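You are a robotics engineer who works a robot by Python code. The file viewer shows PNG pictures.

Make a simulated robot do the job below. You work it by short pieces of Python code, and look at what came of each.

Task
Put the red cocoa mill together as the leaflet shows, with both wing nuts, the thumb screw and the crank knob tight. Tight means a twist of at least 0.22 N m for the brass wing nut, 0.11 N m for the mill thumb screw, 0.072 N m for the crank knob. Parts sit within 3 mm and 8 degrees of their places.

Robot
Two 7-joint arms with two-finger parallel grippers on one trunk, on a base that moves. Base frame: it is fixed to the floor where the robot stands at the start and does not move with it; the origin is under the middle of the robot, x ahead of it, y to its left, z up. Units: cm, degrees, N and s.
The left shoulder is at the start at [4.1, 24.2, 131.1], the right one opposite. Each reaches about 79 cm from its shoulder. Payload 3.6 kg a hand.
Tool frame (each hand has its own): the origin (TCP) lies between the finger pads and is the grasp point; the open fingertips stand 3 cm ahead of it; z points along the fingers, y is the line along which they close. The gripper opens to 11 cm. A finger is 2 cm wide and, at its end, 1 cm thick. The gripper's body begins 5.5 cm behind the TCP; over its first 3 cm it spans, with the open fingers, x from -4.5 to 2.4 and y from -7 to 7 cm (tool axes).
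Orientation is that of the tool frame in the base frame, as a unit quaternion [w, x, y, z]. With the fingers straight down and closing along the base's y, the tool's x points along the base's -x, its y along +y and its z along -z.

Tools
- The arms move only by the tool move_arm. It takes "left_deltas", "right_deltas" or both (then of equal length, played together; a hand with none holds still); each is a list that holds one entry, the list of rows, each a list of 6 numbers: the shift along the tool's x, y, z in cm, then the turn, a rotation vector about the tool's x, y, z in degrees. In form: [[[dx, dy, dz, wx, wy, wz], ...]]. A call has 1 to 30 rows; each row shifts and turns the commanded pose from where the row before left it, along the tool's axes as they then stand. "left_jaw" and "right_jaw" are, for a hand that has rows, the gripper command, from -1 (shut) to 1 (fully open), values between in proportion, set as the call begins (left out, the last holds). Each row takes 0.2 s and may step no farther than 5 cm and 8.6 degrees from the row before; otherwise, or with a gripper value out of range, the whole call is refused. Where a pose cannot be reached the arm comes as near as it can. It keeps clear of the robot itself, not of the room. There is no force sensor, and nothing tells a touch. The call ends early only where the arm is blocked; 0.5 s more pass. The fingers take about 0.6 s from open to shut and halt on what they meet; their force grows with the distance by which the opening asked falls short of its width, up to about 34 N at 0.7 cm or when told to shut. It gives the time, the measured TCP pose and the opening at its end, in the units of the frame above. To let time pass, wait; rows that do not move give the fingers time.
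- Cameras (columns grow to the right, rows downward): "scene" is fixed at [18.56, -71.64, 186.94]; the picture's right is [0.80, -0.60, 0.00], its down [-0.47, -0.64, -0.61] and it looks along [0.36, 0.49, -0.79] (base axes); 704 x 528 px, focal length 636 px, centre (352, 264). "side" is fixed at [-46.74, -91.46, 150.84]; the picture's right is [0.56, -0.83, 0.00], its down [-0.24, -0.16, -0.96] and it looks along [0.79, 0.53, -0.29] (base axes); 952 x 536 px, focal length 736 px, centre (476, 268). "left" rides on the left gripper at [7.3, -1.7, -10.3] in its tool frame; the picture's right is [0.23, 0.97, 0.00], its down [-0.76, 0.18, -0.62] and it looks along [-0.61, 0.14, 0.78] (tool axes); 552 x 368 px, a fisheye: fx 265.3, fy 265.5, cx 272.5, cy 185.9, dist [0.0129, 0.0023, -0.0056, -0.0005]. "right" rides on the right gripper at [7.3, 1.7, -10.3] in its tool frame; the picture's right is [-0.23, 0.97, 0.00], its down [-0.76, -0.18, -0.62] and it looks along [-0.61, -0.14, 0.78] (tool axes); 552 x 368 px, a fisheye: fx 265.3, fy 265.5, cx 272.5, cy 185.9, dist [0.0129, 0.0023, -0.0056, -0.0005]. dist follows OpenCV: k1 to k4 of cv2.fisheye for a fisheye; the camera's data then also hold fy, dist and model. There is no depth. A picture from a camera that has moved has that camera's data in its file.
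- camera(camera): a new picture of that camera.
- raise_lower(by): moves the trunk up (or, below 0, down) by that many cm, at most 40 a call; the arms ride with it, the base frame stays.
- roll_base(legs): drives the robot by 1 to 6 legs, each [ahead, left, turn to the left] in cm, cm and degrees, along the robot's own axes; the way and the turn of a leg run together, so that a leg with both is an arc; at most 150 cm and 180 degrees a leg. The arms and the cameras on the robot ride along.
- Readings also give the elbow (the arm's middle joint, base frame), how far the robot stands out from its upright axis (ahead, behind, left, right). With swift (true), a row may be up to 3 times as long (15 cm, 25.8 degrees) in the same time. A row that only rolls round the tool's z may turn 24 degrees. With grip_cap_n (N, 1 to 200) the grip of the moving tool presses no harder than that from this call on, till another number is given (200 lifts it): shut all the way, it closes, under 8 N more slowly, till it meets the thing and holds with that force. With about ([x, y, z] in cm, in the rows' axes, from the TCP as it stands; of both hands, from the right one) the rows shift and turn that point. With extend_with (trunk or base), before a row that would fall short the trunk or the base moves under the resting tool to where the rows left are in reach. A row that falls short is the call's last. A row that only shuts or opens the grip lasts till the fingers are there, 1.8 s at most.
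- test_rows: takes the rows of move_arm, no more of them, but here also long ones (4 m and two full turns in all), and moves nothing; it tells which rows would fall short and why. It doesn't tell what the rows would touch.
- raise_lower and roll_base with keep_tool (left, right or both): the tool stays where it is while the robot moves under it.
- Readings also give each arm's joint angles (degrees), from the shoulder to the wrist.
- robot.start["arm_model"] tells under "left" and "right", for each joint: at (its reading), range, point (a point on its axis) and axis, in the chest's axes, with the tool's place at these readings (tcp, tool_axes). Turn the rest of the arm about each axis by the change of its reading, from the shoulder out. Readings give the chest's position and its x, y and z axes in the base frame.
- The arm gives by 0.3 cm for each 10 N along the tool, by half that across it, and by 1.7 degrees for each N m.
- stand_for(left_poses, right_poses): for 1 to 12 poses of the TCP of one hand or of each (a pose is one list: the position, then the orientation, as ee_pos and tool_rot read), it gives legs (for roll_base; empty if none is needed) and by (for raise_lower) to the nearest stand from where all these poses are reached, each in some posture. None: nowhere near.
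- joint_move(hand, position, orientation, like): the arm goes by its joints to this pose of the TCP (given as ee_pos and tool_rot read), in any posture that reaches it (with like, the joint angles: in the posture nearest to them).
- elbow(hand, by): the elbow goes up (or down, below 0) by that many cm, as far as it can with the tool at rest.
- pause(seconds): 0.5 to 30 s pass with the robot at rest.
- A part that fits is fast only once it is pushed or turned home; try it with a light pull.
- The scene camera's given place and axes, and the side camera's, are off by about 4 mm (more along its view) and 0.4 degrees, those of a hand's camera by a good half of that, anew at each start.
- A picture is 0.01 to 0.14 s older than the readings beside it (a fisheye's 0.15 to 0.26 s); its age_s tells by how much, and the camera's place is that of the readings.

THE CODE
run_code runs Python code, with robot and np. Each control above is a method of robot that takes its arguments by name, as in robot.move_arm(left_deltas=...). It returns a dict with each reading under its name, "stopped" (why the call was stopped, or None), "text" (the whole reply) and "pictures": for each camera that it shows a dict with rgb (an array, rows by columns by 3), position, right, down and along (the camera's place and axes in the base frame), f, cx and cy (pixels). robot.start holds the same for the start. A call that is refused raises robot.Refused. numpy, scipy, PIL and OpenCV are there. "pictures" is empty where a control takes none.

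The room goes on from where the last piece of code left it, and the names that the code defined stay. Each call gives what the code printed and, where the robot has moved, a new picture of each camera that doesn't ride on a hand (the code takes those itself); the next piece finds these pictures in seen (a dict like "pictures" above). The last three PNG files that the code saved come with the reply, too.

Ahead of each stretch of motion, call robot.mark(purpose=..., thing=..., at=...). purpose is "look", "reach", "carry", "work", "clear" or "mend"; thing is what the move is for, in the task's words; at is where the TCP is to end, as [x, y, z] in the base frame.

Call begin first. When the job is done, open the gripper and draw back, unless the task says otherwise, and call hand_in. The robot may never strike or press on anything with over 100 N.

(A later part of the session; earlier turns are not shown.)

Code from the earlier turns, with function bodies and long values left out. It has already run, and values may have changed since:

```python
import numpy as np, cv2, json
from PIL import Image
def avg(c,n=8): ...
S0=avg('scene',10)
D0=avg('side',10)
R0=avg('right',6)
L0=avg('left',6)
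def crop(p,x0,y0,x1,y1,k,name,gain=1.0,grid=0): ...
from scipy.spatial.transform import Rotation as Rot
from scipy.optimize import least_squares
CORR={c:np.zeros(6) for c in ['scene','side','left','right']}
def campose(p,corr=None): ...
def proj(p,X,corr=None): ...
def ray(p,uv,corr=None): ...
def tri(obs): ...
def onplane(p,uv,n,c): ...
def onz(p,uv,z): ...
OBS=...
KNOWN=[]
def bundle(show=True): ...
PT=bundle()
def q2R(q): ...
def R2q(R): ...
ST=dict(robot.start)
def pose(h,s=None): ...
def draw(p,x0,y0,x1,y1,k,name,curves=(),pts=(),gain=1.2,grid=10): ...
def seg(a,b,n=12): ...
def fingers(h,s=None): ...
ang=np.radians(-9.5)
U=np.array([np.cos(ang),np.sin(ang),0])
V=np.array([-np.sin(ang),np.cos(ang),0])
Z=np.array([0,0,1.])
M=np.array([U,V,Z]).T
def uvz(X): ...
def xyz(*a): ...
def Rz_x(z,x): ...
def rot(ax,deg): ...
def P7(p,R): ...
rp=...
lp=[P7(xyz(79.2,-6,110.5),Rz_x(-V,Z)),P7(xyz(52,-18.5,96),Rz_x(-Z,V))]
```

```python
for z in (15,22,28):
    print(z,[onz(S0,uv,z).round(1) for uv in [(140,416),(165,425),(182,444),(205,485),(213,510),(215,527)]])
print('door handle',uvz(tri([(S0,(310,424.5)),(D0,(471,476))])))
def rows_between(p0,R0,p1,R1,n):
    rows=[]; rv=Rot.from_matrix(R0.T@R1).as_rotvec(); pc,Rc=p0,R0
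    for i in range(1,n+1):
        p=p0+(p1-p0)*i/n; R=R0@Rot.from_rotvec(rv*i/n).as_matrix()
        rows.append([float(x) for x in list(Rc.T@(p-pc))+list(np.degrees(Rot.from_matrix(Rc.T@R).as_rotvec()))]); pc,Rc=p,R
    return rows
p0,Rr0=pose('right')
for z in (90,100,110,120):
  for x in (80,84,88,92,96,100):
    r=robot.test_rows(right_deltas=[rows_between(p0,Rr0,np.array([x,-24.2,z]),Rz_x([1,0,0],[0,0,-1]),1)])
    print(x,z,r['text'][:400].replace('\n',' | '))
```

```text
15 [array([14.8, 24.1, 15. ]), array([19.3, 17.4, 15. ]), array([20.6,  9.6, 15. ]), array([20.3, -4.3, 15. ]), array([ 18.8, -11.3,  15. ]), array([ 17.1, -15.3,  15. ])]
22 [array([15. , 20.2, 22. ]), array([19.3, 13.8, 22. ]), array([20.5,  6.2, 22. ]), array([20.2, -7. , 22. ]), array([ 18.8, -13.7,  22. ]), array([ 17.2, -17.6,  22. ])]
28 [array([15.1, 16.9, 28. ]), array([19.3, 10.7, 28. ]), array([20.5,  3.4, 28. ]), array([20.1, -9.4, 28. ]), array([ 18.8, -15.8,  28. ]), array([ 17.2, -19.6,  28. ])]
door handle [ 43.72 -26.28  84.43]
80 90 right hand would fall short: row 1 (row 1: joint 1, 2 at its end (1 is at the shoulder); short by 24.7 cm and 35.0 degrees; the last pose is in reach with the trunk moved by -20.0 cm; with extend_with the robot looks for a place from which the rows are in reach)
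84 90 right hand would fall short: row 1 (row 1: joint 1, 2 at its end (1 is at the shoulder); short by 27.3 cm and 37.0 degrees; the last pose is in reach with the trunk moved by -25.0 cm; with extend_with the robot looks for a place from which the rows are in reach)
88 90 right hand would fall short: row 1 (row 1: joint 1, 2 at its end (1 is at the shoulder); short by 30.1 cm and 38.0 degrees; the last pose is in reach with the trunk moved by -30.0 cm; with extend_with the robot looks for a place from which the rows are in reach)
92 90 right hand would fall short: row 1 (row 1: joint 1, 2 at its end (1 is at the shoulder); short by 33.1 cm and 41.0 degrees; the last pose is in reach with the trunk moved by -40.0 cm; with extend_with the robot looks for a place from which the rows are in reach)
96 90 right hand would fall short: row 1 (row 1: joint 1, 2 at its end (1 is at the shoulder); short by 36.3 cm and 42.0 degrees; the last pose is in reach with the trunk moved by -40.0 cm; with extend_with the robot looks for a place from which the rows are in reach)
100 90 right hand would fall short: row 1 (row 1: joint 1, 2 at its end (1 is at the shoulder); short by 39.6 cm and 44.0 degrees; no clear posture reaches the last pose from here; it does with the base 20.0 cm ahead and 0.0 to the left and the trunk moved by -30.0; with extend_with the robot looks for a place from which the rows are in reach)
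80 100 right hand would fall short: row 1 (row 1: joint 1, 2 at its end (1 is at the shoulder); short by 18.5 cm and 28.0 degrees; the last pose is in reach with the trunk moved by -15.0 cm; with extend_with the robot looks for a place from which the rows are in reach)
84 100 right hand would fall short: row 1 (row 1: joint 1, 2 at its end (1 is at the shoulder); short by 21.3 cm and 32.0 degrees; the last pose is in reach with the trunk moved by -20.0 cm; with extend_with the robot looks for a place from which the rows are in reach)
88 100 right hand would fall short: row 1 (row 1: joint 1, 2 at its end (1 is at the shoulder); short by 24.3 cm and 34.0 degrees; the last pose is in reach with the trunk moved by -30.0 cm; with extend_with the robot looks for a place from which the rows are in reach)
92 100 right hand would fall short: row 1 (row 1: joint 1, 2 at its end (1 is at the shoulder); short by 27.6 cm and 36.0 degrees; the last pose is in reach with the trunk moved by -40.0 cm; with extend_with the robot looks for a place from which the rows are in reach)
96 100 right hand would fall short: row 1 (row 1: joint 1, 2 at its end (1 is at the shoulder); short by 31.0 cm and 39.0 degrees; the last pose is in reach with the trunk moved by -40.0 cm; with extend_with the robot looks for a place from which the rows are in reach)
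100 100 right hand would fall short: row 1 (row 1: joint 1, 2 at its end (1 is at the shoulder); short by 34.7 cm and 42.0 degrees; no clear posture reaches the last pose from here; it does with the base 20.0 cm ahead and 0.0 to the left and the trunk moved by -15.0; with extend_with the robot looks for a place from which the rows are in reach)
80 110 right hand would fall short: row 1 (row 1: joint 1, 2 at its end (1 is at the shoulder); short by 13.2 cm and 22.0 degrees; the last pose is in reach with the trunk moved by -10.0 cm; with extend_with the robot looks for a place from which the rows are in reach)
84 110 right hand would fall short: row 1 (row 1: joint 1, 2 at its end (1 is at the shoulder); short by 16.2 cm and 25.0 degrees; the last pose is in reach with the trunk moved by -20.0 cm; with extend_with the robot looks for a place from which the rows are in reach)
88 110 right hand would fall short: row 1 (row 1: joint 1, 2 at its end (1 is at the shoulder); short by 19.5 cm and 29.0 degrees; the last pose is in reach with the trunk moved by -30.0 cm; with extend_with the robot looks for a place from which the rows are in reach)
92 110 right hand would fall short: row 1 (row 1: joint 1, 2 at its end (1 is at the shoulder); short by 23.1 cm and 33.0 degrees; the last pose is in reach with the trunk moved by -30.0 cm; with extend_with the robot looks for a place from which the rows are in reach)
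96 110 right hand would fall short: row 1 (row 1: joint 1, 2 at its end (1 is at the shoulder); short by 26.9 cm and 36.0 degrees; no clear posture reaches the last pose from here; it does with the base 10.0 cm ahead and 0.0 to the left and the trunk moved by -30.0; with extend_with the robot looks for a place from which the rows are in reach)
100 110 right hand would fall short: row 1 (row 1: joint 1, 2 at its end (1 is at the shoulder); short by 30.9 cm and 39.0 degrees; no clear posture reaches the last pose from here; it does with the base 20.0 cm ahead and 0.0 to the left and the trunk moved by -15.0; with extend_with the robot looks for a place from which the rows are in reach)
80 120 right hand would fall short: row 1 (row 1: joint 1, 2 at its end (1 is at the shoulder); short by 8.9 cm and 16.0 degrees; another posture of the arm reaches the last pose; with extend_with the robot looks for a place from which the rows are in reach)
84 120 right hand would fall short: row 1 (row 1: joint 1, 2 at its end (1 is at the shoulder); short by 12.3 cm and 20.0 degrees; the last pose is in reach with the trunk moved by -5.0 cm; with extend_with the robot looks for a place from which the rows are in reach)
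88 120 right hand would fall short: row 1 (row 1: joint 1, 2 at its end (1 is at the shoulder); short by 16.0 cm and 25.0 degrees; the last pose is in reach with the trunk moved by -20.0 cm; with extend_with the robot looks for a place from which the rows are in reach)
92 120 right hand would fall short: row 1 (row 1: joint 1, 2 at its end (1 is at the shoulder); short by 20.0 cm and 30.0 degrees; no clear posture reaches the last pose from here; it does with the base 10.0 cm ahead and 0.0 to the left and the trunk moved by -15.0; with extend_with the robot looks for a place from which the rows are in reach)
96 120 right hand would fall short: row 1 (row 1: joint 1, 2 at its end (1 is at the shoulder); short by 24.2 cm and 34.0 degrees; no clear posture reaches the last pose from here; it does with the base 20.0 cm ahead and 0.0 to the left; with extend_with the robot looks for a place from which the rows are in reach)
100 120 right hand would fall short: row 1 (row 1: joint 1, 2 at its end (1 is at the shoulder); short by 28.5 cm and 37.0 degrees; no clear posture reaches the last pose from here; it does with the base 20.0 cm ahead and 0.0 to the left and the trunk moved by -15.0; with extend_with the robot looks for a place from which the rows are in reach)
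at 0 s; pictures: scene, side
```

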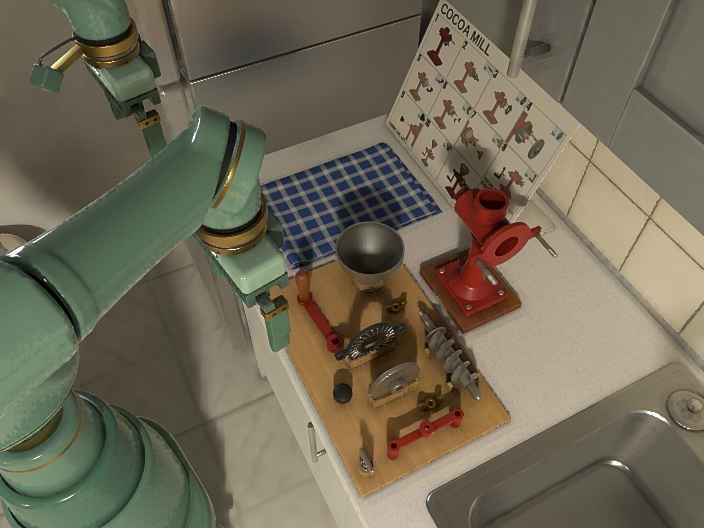

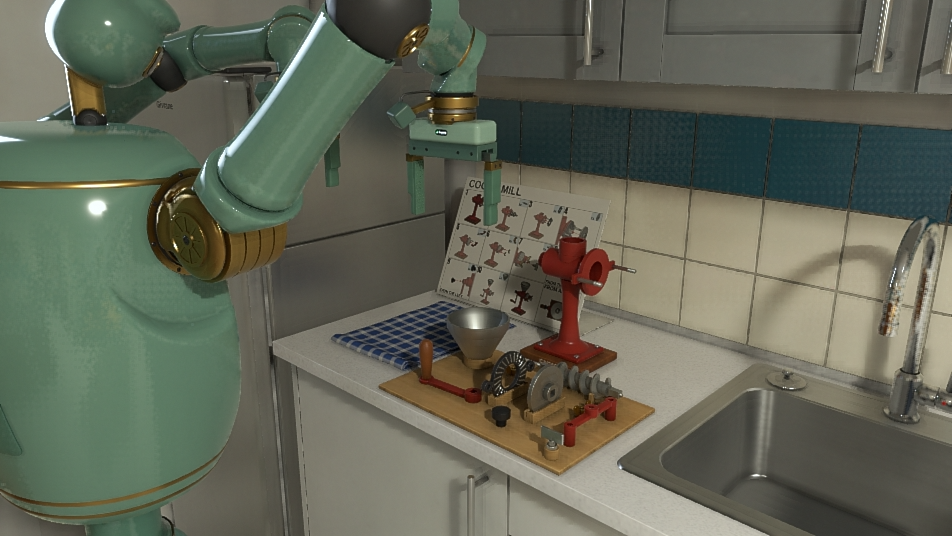

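```python
for uv in [(232,300),(240,350),(240,400),(230,450),(205,495),(165,517),(160,530),(190,170)]:
    t,d=ray(D0,uv); 
    s=-(t[:2]@d[:2])/(d[:2]@d[:2]); X=t+s*d; print(uv,X,np.hypot(*X[:2]), 'at y=0:',onplane(D0,uv,[0,1,0],0), 'y=-8',onplane(D0,uv,[0,1,0],-8))
AM=robot.start['arm_model']
def fk(h,q,full=False):
    m=AM[h]; R=np.eye(3); t=np.zeros(3); pts=[]; axs=[]
    for i in range(7):
        a=np.array(m['axis'][i]); a=a/np.linalg.norm(a); pt=np.array(m['point'][i])
        pts.append(R@pt+t); axs.append(R@a)
        Ri=Rot.from_rotvec(a*np.radians(q[i]-m['at'][i])).as_matrix()
        t=t+R@(pt-Ri@pt); R=R@Ri
    p=R@np.array(m['tcp'])+t; Rt=R@np.array(m['tool_axes']).T
    return (p,Rt,np.array(pts),np.array(axs)) if full else (p,Rt)
def chest(s=None):
    s=ST if s is None else s
    return np.array(s['chest position']),np.array(s['chest axes']).T
for h in('left','right'):
    cp,cR=chest(); p,R,pts,axs=fk(h,ST[h+'_joint angles'],True); print(h,cp+cR@p,ST[h+'_ee_pos'],cp+cR@pts[3],ST[h+'_elbow']); 
    p,R,pts,axs=fk(h,np.zeros(7),True); print(p,R,pts,axs,sep='\n')
crop(D0,0,0,500,536,2,'a.png',1.2,50)
```

```text
(232, 300) [ 13.83 -10.35 117.11] 17.27325498479092 at y=0: [ 21.58   0.   112.79] y=-8 [ 15.59  -8.   116.12]
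(240, 350) [ 14.11 -10.66 109.64] 17.68208844773534 at y=0: [ 22.16   0.   104.2 ] y=-8 [ 16.12  -8.   108.29]
(240, 400) [ 13.65 -10.17 101.93] 17.02459530492464 at y=0: [21.23  0.   95.8 ] y=-8 [ 15.27  -8.   100.62]
(230, 450) [12.18 -8.7  94.06] 14.968039883653681 at y=0: [18.39  0.   88.09] y=-8 [12.68 -8.   93.58]
(205, 495) [ 9.09 -5.96 87.17] 10.870778713572578 at y=0: [13.    0.   82.73] y=-8 [ 7.76 -8.   88.7 ]
(165, 517) [ 4.46 -2.58 84.78] 5.154750294675327 at y=0: [ 5.95  0.   82.86] y=-8 [ 1.33 -8.   88.82]
(160, 530) [ 3.71 -2.1  82.83] 4.262004970826104 at y=0: [ 4.9   0.   81.23] y=-8 [ 0.37 -8.   87.32]
(190, 170) [ 11.26  -7.83 135.17] 13.71320404617256 at y=0: [ 16.7    0.   133.69] y=-8 [ 11.14  -8.   135.2 ]
left [ 34.47  -4.2  132.6 ] [34.67, -4.24, 132.67] [ 30.75  24.21 147.45] [31.0, 24.22, 147.43]
[  1.98  24.16 -78.99]
[[-1. -0.  0.]
 [ 0.  1. -0.]
 [-0. -0. -1.]]
[[  1.95  17.39   0.02]
 [  1.95  24.19   0.02]
 [  1.95  24.19  -9.35]
 [  4.87  24.18 -31.19]
 [  1.96  24.18 -40.41]
 [  1.97  24.17 -59.99]
 [  1.97  24.17 -65.49]]
[[ 0.   -1.    0.  ]
 [ 1.   -0.    0.  ]
 [-0.    0.    1.  ]
 [ 0.   -1.    0.  ]
 [-0.    0.    1.  ]
 [-0.   -0.87  0.5 ]
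 [-0.    0.    1.  ]]
right [ 32.67 -34.4  130.99] [32.78, -34.42, 130.99] [  6.18 -45.48 153.93] [6.14, -45.62, 153.91]
[  1.97 -24.15 -78.98]
[[-1.  0.  0.]
 [ 0.  1. -0.]
 [-0. -0. -1.]]
[[  1.95 -17.35   0.03]
 [  1.95 -24.15   0.03]
 [  1.95 -24.15  -9.32]
 [  4.88 -24.15 -31.17]
 [  1.97 -24.15 -40.38]
 [  1.97 -24.15 -59.97]
 [  1.96 -24.15 -65.47]]
[[ 0.   -1.    0.  ]
 [-1.    0.   -0.  ]
 [ 0.   -0.   -1.  ]
 [-0.   -1.    0.  ]
 [ 0.   -0.   -1.  ]
 [-0.   -0.87 -0.5 ]
 [ 0.   -0.   -1.  ]]
at 0 s; pictures: a.png
```

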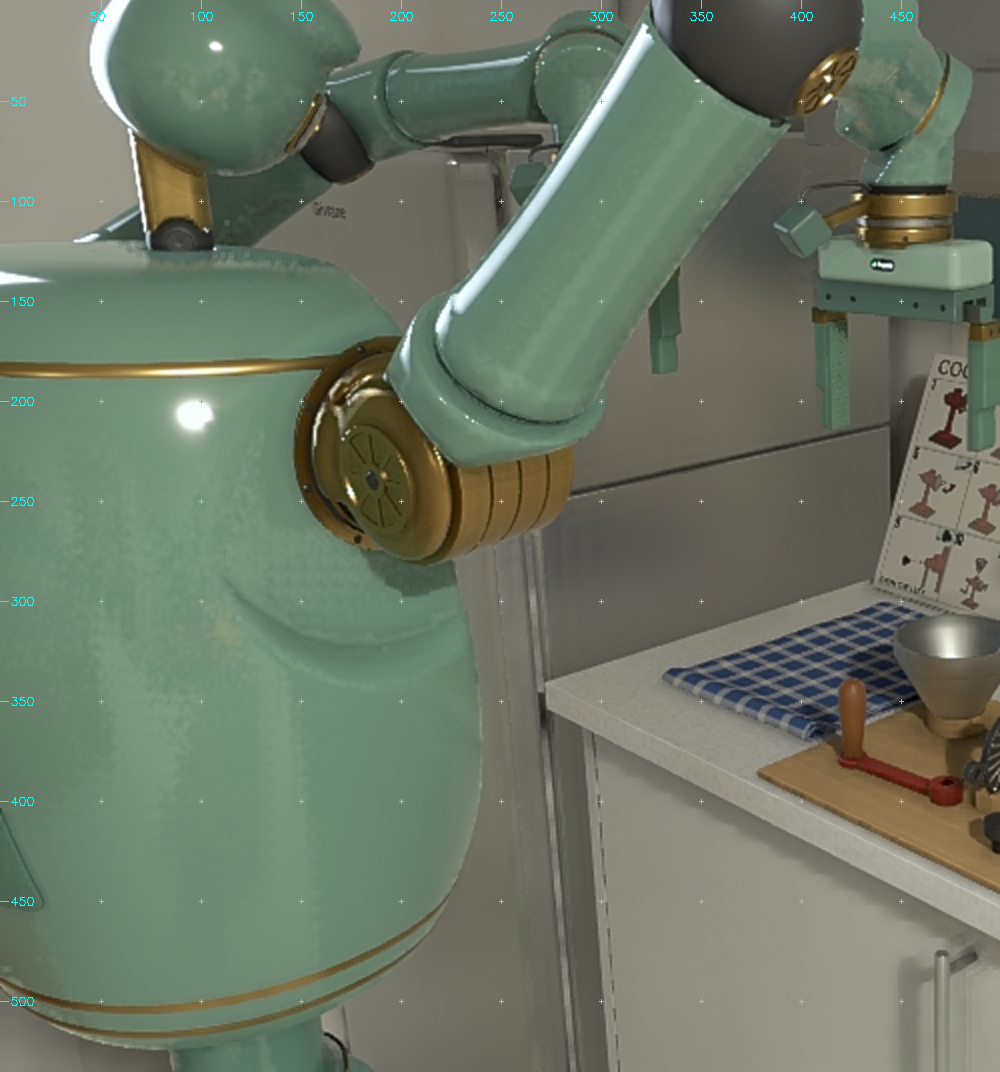

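```python
def fastrot(a,th):
    K=np.array([[0,-a[2],a[1]],[a[2],0,-a[0]],[-a[1],a[0],0]]); return np.eye(3)+np.sin(th)*K+(1-np.cos(th))*K@K
ZM={}
for h in('left','right'):
    p,R,pts,axs=fk(h,np.zeros(7),True); u,_,vt=np.linalg.svd(R); ZM[h]=(p,u@vt,pts,axs/np.linalg.norm(axs,axis=1,keepdims=True))
def fk2(h,q):
    p0,R0_,P,A=ZM[h]; R=np.eye(3); t=np.zeros(3); pts=np.zeros((7,3)); axs=np.zeros((7,3))
    for i in range(7):
        pts[i]=R@P[i]+t; axs[i]=R@A[i]; Ri=fastrot(A[i],np.radians(q[i])); t=t+R@(P[i]-Ri@P[i]); R=R@Ri
    return R@p0+t,R@R0_,pts,axs
LIM=np.array(AM['right']['range'])
def ikall(h,ch,p,R,sw=np.arange(-30,121,10)):
    # analytic: swivel 0 = elbow down, 90 = elbow out sideways
    cp,cR=ch; pl=cR.T@(p-cp); Rl=cR.T@R; sg=1 if h=='left' else -1
    S=np.array([1.96,sg*24.16,0.02]); W=pl-19*Rl[:,2]; d=np.linalg.norm(W-S); out=[]
    a=np.hypot(2.92,31.2); b=np.hypot(2.92,28.8)
    c=(a*a+b*b-d*d)/(2*a*b)
    if abs(c)>=1: return out
    q4=180-np.degrees(np.arccos(c))+np.degrees(np.arctan(2.92/31.2)+np.arctan(2.92/28.8))
    n=(W-S)/d; dn=cR.T@np.array([0,0,-1.]); e0=dn-n*(dn@n); e0/=np.linalg.norm(e0); e1=np.cross(n,e0)*sg
    _,_,pts,_=fk2(h,[0,0,0,q4,0,0,0]); w0=pts[5]-S; w0/=np.linalg.norm(w0); k0=np.array([0,1.,0]); f0=np.cross(k0,w0)
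    for s in sw:
        e=e0*np.cos(np.radians(s))+e1*np.sin(np.radians(s))
        B=np.array([n,e,np.cross(n,e)]).T@np.array([w0,f0,np.cross(w0,f0)])
        e1_,e2_,e3_=Rot.from_matrix(B).as_euler('YXZ',degrees=True)
        for (x1,x2,x3) in((e1_,e2_,e3_),(e1_+180,180-e2_,e3_+180)):
            wr=lambda x:(x+180)%360-180
            q=np.array([wr(-x1),wr(sg*x2),wr(sg*x3),q4,0,0,0])
            if (q[:4]<LIM[:4,0]).any() or (q[:4]>LIM[:4,1]).any(): continue
            _,Rz0,pts,ax=fk2(h,q); z7=Rl[:,2]*(-sg); cb=ax[4]@z7; c6=(cb-0.25)/0.75
            if abs(c6)>1: continue
            for s6 in(1,-1):
                qq=q.copy(); qq[5]=s6*np.degrees(np.arccos(c6))
                v=fastrot(ax[5],np.radians(qq[5]))@ax[6]; v1=v-ax[4]*(v@ax[4]); v2=z7-ax[4]*(z7@ax[4])
                qq[4]=np.degrees(np.arctan2(np.cross(v1,v2)@ax[4],v1@v2))
                _,Rq,_,ax2=fk2(h,qq); qq[6]=np.degrees(np.arctan2(np.cross(Rq[:,0],Rl[:,0])@ax2[6],Rq[:,0]@Rl[:,0]))
                out.append((s,qq,cp+cR@pts[3],min((qq-LIM[:,0]).min(),(LIM[:,1]-qq).min())))
    return out
for h in('right','left'):
  for s,q,e,m in ikall(h,chest(),*pose(h),sw=np.arange(60,180,15)): print(h,s,q,e,round(m,1), np.linalg.norm(chest()[0]+chest()[1]@fk2(h,q)[0]-pose(h)[0]).round(2))
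```

```text
right 75 [ 115.15   71.95  -76.43  118.24 -133.91  156.95  165.  ] [ 15.27 -52.95 136.28] 7.0 0.03
right 75 [ 115.15   71.95  -76.43  118.24 -178.26 -156.95  120.64] [ 15.27 -52.95 136.28] -14.3 0.03
right 75 [ -64.85  108.05  103.57  118.24 -133.9   156.94  165.01] [ 15.27 -52.96 136.28] 1.1 0.02
right 75 [ -64.85  108.05  103.57  118.24 -178.27 -156.94  120.64] [ 15.27 -52.96 136.28] -14.3 0.03
right 90 [ 153.32   69.95 -121.11  118.24 -109.15  131.32  178.69] [ 11.88 -52.62 141.6 ] -6.7 0.03
right 90 [ 153.32   69.95 -121.11  118.24  166.6  -131.32   94.43] [ 11.88 -52.62 141.6 ] -2.6 0.04
right 90 [ -26.68  110.05   58.89  118.24 -109.14  131.31  178.7 ] [ 11.88 -52.62 141.59] -6.7 0.02
right 90 [ -26.68  110.05   58.89  118.24  166.6  -131.31   94.43] [ 11.88 -52.62 141.59] -2.6 0.03
right 105 [  -5.48  118.98   31.06  118.24  -92.72  113.58 -177.86] [  9.04 -50.74 146.91] -5.9 0.03
right 105 [  -5.48  118.98   31.06  118.24  162.05 -113.58   76.9 ] [  9.04 -50.74 146.91] 2.0 0.04
right 120 [   3.11  130.4    15.5   118.24  -78.4    99.07 -179.09] [  6.94 -47.43 151.86] -7.1 0.03
right 120 [  3.11 130.4   15.5  118.24 162.37 -99.07  61.67] [  6.94 -47.43 151.86] 1.6 0.04
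right 135 [  6.14 142.61   4.95 118.24 -64.38  87.09 176.02] [  5.74 -42.92 156.11] -4.0 0.03
right 135 [  6.14 142.61   4.95 118.24 166.49 -87.09  46.87] [  5.74 -42.92 156.11] -2.5 0.04
left 75 [ 102.92   -0.95  -61.28   90.07 -153.48  164.06 -158.03] [ 34.53  21.1  137.61] -0.1 0.03
left 75 [ 102.92   -0.95  -61.28   90.07  175.24 -164.06  170.69] [ 34.53  21.1  137.61] -11.2 0.03
left 90 [ 112.3     3.07  -72.47   90.07 -122.1   137.29 -138.82] [ 33.37  23.07 142.05] 26.1 0.03
left 90 [ 112.3     3.07  -72.47   90.07  161.87 -137.29  145.15] [ 33.37  23.07 142.05] 2.1 0.03
left 105 [ 122.32    5.15  -84.2    90.07 -102.1   120.53 -132.71] [ 31.32  24.08 146.48] 28.1 0.04
left 105 [ 122.32    5.15  -84.2    90.07  160.31 -120.53  129.71] [ 31.32  24.08 146.48] 3.7 0.03
left 120 [ 132.56    5.12  -96.12   90.07  -85.16  107.26 -131.84] [ 28.52  24.07 150.62] 28.1 0.04
left 120 [ 132.56    5.12  -96.12   90.07  163.21 -107.26  116.53] [ 28.52  24.07 150.62] 0.8 0.03
left 135 [ 142.57    3.01 -107.84   90.07  -69.32   96.62 -134.71] [ 25.17  23.04 154.18] 26.0 0.05
left 135 [ 142.57    3.01 -107.84   90.07  169.32  -96.62  103.94] [ 25.17  23.04 154.18] -5.3 0.04
left 150 [ 151.94   -1.05 -119.01   90.07  -53.77   88.64 -140.76] [ 21.49  21.05 156.9 ] 18.1 0.05
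left 150 [ 151.94   -1.05 -119.01   90.07  178.29  -88.64   91.31] [ 21.49  21.05 156.9 ] -14.3 0.04
left 165 [ 160.39   -6.8  -129.44   90.07  -38.36   83.62 -149.57] [ 17.74  18.24 158.62] 9.6 0.05
left 165 [ 160.39   -6.8  -129.44   90.07 -170.16  -83.62   78.63] [ 17.74  18.24 158.62] -6.2 0.04
at 0 s; pictures: none, as the robot has not moved
```

```python
def chest_for(u,v,head,by):
    # head: degrees relative to the counter normal
    bow=-by*0.3; pit=3.4-by*0.42
    Rb=rot(Z,-9.5+head); return xyz(u,v,0)+Rb@np.array([2.37+bow,0,131.15+by]), Rb@rot([0,1,0],pit)
cs=lambda d:np.cos(np.radians(d)); sn=lambda d:np.sin(np.radians(d))
KP={
'aug pick':(xyz(67.7,-39,96),Rz_x(V*cs(30)-Z*sn(30),Z)),
'aug pre':(xyz(79.2,-46,112),Rz_x(V*cs(30)-Z*sn(30),Z)),
'aug in':(xyz(79.2,-29,112),Rz_x(V*cs(30)-Z*sn(30),Z)),
'fb pick':(xyz(55.3,-22.7,101),Rz_x(U*sn(20)-Z*cs(20),-U)),
'fb in':(xyz(77.7,-26.5,115),Rz_x(U*sn(20)-Z*cs(20),-U)),
'rb pick':(xyz(57,-32.5,98.5),Rz_x(-Z,-V)),
'rb in':(xyz(79.2,-27.5,112.5),Rz_x(-Z,-V)),
'br pick':(xyz(57.4,-39.3,98),Rz_x(-Z,-U)),
'br in':(xyz(79.2,-31,110.5),Rz_x(V,-U)),
'wn2 pick':(xyz(65.2,-16.5,95.5),Rz_x(-Z,-U)),
'wn far':(xyz(84.8,-32,110.5),Rz_x(V,-U)),
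'wn far up':(xyz(84.8,-32,110.5),Rz_x(V,Z)),
'wn near':(xyz(73.7,-32,110.5),Rz_x(V,-U)),
'ts pick':(xyz(47.1,-39.5,98),Rz_x(-Z,-V)),
}
def report(h,ch,KP,sws=(20,45,70,95)):
    for n,(p,R) in KP.items():
        o=[x for x in ikall(h,ch,p,R,sws) if x[1][1]<90]
        print(n, 'none' if not o else '')
        for s,q,e,m in o: print('   ',s,q.round(0),uvz(e).round(0),round(m))
ch=chest_for(18,-32,12,-12); print(uvz(ch[0]+ch[1]@[1.96,-24.16,0]))
report('right',ch,KP,(40,75))
```

```text
[ 30.76 -53.99 118.86]
aug pick 
    40 [  25.   36.  -11.  110. -118.   91.  -77.] [ 44. -69.  95.] 34
    40 [ 25.  36. -11. 110. 116. -91. 157.] [ 44. -69.  95.] 15
    75 [ 46.  60. -49. 110. -84.  55. -70.] [ 48. -77. 106.] 34
    75 [ 46.  60. -49. 110. 126. -55. 139.] [ 48. -77. 106.] 33
aug pre 
    40 [  62.   42.  -19.   82. -112.  111.  -86.] [ 55. -70. 107.] 52
    40 [  62.   42.  -19.   82.  140. -111.  165.] [ 55. -70. 107.] 7
    75 [ 85.  59. -65.  82. -72.  83. -86.] [ 54. -75. 116.] 62
    75 [ 85.  59. -65.  82. 156. -83. 142.] [ 54. -75. 116.] 8
aug in 
    40 [  69.   26.  -32.   82. -116.   94.  -67.] [ 59. -60. 107.] 48
    40 [ 69.  26. -32.  82. 120. -94. 169.] [ 59. -60. 107.] 3
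    75 [ 89.  39. -71.  82. -77.  66. -64.] [ 60. -66. 116.] 62
    75 [ 89.  39. -71.  82. 139. -66. 151.] [ 60. -66. 116.] 21
fb pick 
    75 [  86.    6.  -80.  118. -176.  148. -125.] [ 61. -48. 113.] -12
    75 [  86.    6.  -80.  118.  125. -148.  176.] [ 61. -48. 113.] -4
fb in 
    75 [ 103.   13.  -70.   76. -161.  134. -160.] [ 62. -52. 122.] 3
    75 [ 103.   13.  -70.   76.  119. -134.  119.] [ 62. -52. 122.] 30
rb pick 
    75 [  82.   29.  -76.  123. -145.  129.  147.] [ 61. -61. 112.] 19
    75 [  82.   29.  -76.  123.  127. -129.   59.] [ 61. -61. 112.] 21
rb in 
    75 [ 104.    7.  -72.   51. -151.  139.   93.] [ 61. -49. 123.] 13
    75 [ 104.    7.  -72.   51.  135. -139.   19.] [ 61. -49. 123.] 25
br pick 
    75 [  78.   42.  -72.  131. -145.  129. -129.] [ 58. -68. 111.] 13
    75 [  78.   42.  -72.  131.  127. -129.  143.] [ 58. -68. 111.] 13
br in 
    40 [  54.   29.  -28.   81.  -80.   71. -173.] [ 55. -63. 101.] -1
    40 [ 54.  29. -28.  81. 139. -71.  46.] [ 55. -63. 101.] 25
    75 [ 74.  44. -67.  81. -34.  52. 170.] [ 57. -69. 110.] 2
    75 [ 74.  44. -67.  81. 173. -52.  18.] [ 57. -69. 110.] -9
wn2 pick 
    40 [  67.   -8.  -53.   75.  161.  153. -170.] [ 56. -42. 104.] 2
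    40 [  67.   -8.  -53.   75.  109. -153.  138.] [ 56. -42. 104.] 11
    75 [  86.    0.  -81.   75. -144.  118. -134.] [ 60. -45. 112.] 20
    75 [  86.    0.  -81.   75.  115. -118.  125.] [ 60. -45. 112.] 23
wn far 
    40 [ 65.  26. -31.  61. -78.  80. 174.] [ 58. -61. 105.] -2
    40 [ 65.  26. -31.  61. 147. -80.  39.] [ 58. -61. 105.] 17
    75 [ 80.  36. -70.  61. -36.  66. 162.] [ 59. -65. 111.] 10
    75 [  80.   36.  -70.   61. -179.  -66.   18.] [ 59. -65. 111.] -15
wn far up 
    40 [ 65.  26. -31.  61. -78.  80. -96.] [ 58. -61. 105.] 49
    40 [ 65.  26. -31.  61. 147. -80. 129.] [ 58. -61. 105.] 17
    75 [  80.   36.  -70.   61.  -36.   66. -108.] [ 59. -65. 111.] 59
    75 [  80.   36.  -70.   61. -179.  -66.  108.] [ 59. -65. 111.] -15
wn near 
    40 [  45.   33.  -23.   98.  -83.   66. -164.] [ 52. -66.  99.] 8
    40 [ 45.  33. -23.  98. 133. -66.  52.] [ 52. -66.  99.] 31
    75 [ 68.  52. -63.  98. -35.  43. 176.] [ 54. -72. 109.] -4
    75 [ 68.  52. -63.  98. 167. -43.  19.] [ 54. -72. 109.] -3
ts pick none
at 0 s; pictures: none, as the robot has not moved
```

```python
LOG=[]
def upd(r,show=True):
    global ST
    for k,v in r.items():
        if k not in('pictures','text'): ST[k]=v
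    LOG.append(dict(ST))
    if show:
        for h in('right','left'):
            p,R=pose(h); print(h,uvz(p),'z',uvz(R[:,2]),'x',uvz(R[:,0]),'w',ST[h+'_gripper_width'],'q',np.round(ST[h+'_joint angles']),'el',uvz(ST[h+'_elbow']).round(0))
        print('t',ST['clock'],'stopped',r.get('stopped'),'chest',uvz(ST['chest position']))
    return r
def shot(c,n=4):
    q=avg(c,n); q['cam']=c; q['st']=dict(ST); return q
tgt=xyz(21,-34,0); print(tgt)
e=tgt+rot(Z,5.5)@pose('right')[0]
robot.mark(purpose='reach',thing='auger of the cocoa mill',at=[float(v) for v in e])
r=upd(robot.roll_base(legs=[[float(tgt[0]),float(tgt[1]),5.5]])); print(r['text'])
L1=shot('left'); R1=shot('right')
crop(L1,0,0,552,368,2,'a.png',1.2); crop(R1,0,0,552,368,2,'b.png',1.2);
```

```text
[ 15.1 -37.    0. ]
right [ 63.29 -57.73 131.02] z [ 0.  0. -1.] x [-0.97 -0.25  0.  ] w 10.99 q [  5. 136.  10. 118. 164. -93.  55.] el [ 40. -75. 154.]
left [ 57.41 -28.08 132.57] z [-0. -0. -1.] x [-0.97 -0.26  0.  ] w 11.0 q [ 125.    5.  -87.   90.  -98.  117. -132.] el [ 46.  -1. 148.]
t 2.8 stopped None chest [ 24.94 -32.41 131.24]
clock: 2.8
left_ee_pos: [51.99, -37.17, 132.57]
left_tool_rot: [-0.001, -0.048, 0.999, -0.001]
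left_gripper_width: 11.0
left_joint angles: [124.6, 5.4, -86.9, 90.5, -97.9, 117.1, -131.8]
left_elbow: [45.48, -8.97, 147.6]
right_ee_pos: [52.89, -67.38, 131.02]
right_tool_rot: [0.0, -0.046, 0.999, 0.0]
right_gripper_width: 10.99
right_joint angles: [5.2, 136.0, 10.0, 118.3, 163.9, -93.2, 54.7]
right_elbow: [27.41, -80.75, 154.22]
trunk travel left (down, up): [-42.6, 33.7]
robot x, y, heading: [17.23, -36.0, 5.3]
stands out: [40.6, 30.6, 30.6, 53.3]
chest position: [19.25, -36.08, 131.24]
chest axes: [[0.9938, 0.0937, -0.0592], [-0.0938, 0.9956, 0.001], [0.0591, 0.0046, 0.9982]]
at 3 s; pictures: scene, side, a.png, b.png
```

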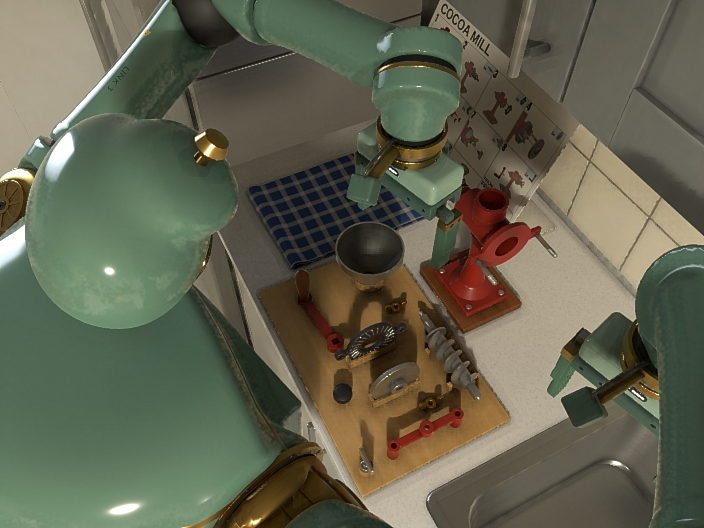

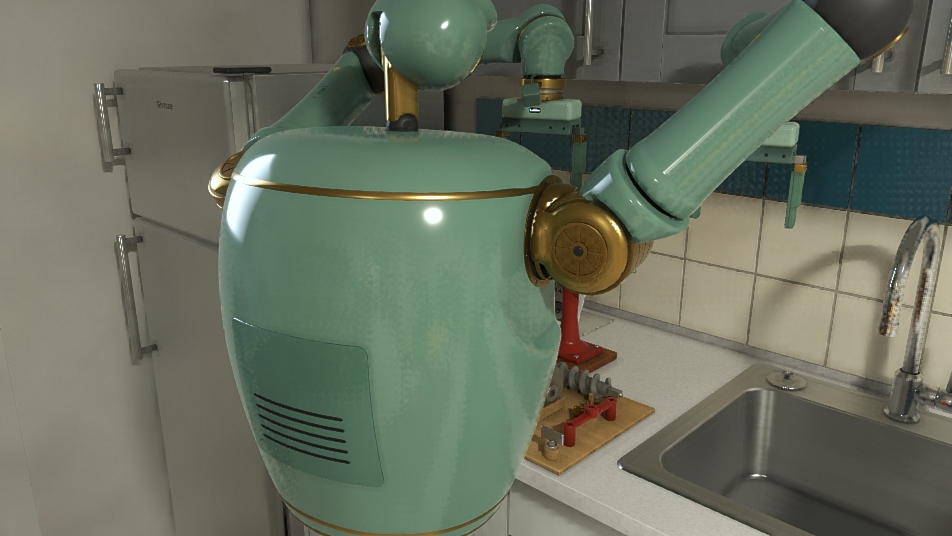

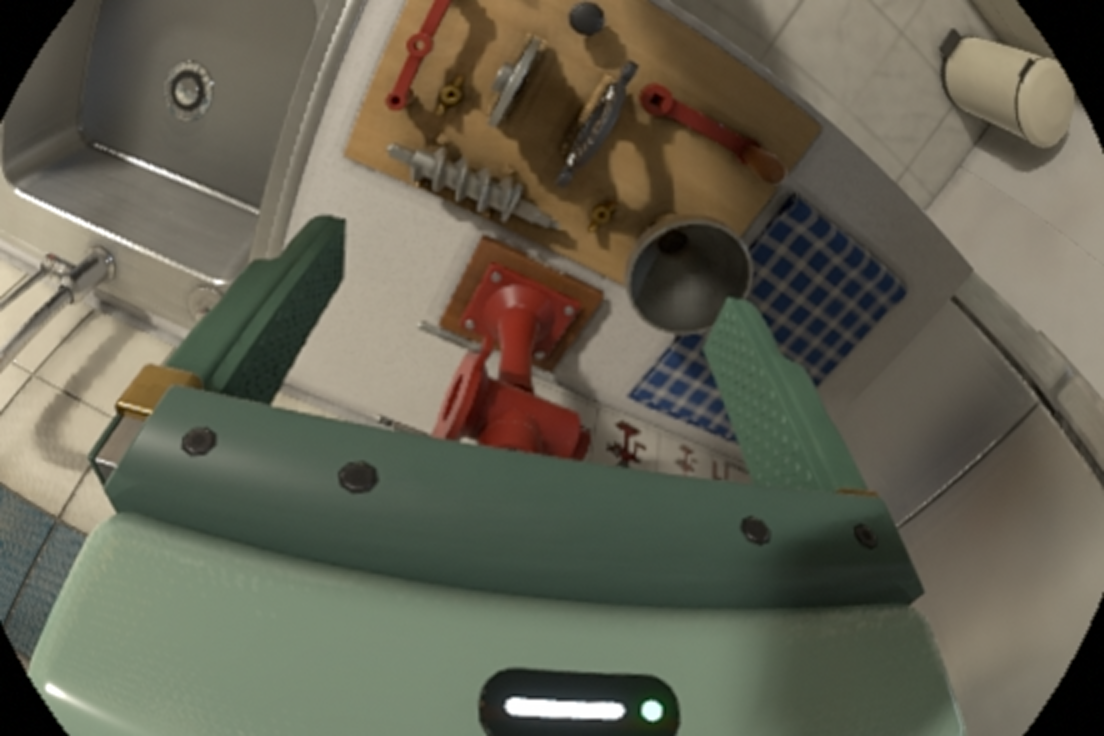

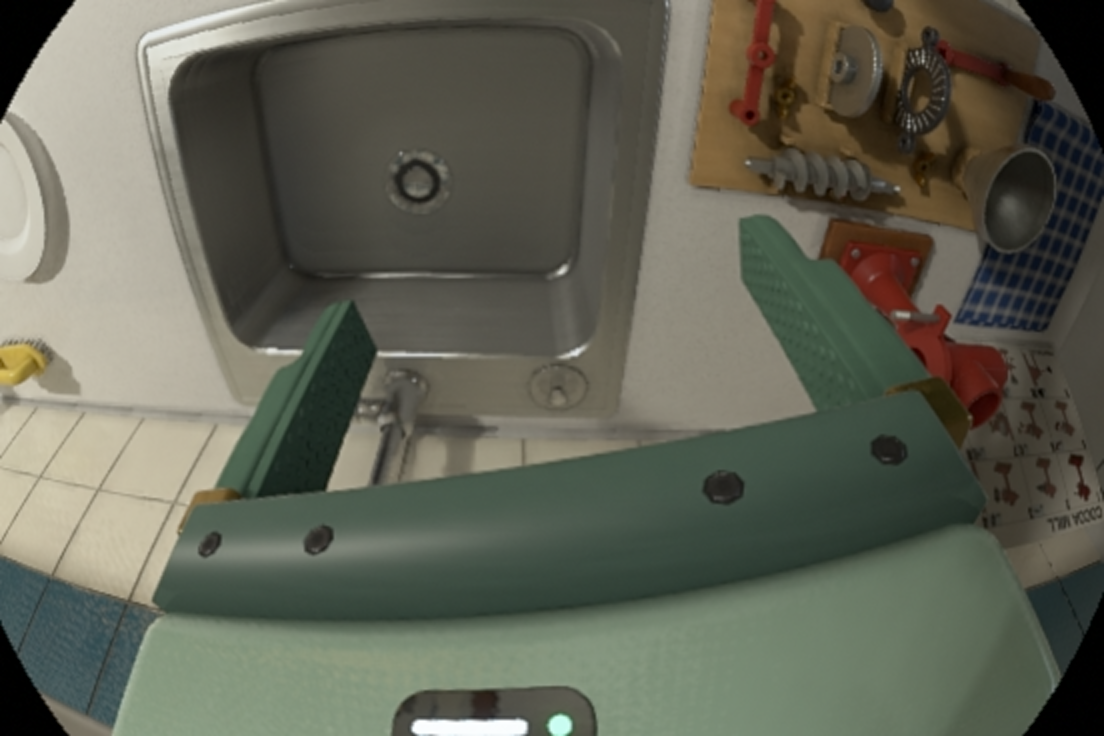

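```python
def tiles(p,items,name,half=12,k=10,cols=5,gain=1.4):
    ims=[]
    for n,X in items:
        uv=proj(p,X) if len(X)==3 else np.array(X,float)
        H_,W_=p['rgb'].shape[:2]
        if not(0<=uv[0]<W_ and 0<=uv[1]<H_): continue
        x0,y0=int(round(uv[0]))-half,int(round(uv[1]))-half
        a=np.pad(p['f32'],((half,half+1),(half,half+1),(0,0)))[y0+half:y0+3*half+1,x0+half:x0+3*half+1]
        b=cv2.resize(a,None,fx=k,fy=k,interpolation=cv2.INTER_CUBIC); b=np.clip(255*(np.clip(b,0,255)/255)**(1/gain),0,255).astype(np.uint8).copy()
        c=(uv-[x0,y0]+0.5)*k-0.5; cv2.drawMarker(b,(int(round(c[0])),int(round(c[1]))),(0,255,0),cv2.MARKER_CROSS,9,1)
        cv2.putText(b,'%s %.1f %.1f'%(n,*uv),(3,14),0,0.45,(0,255,255),1); ims.append(b)
    while len(ims)%cols: ims.append(np.zeros_like(ims[0]))
    Image.fromarray(np.vstack([np.hstack(ims[i:i+cols]) for i in range(0,len(ims),cols)])).save(name)
ns=['brC','brB','crH','knob','bd2','s1','s2','s3','stNt','stFt','stNb','augR','augL','wn1','wn2']
tiles(L1,[(n,PT[n]) for n in ns],'a.png'); tiles(R1,[(n,PT[n]) for n in ns+['hub','earF']],'b.png')
crop(L1,180,50,320,140,9,'c.png',1.3,10);
```

```text
at 3 s; pictures: a.png, b.png, c.png
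```

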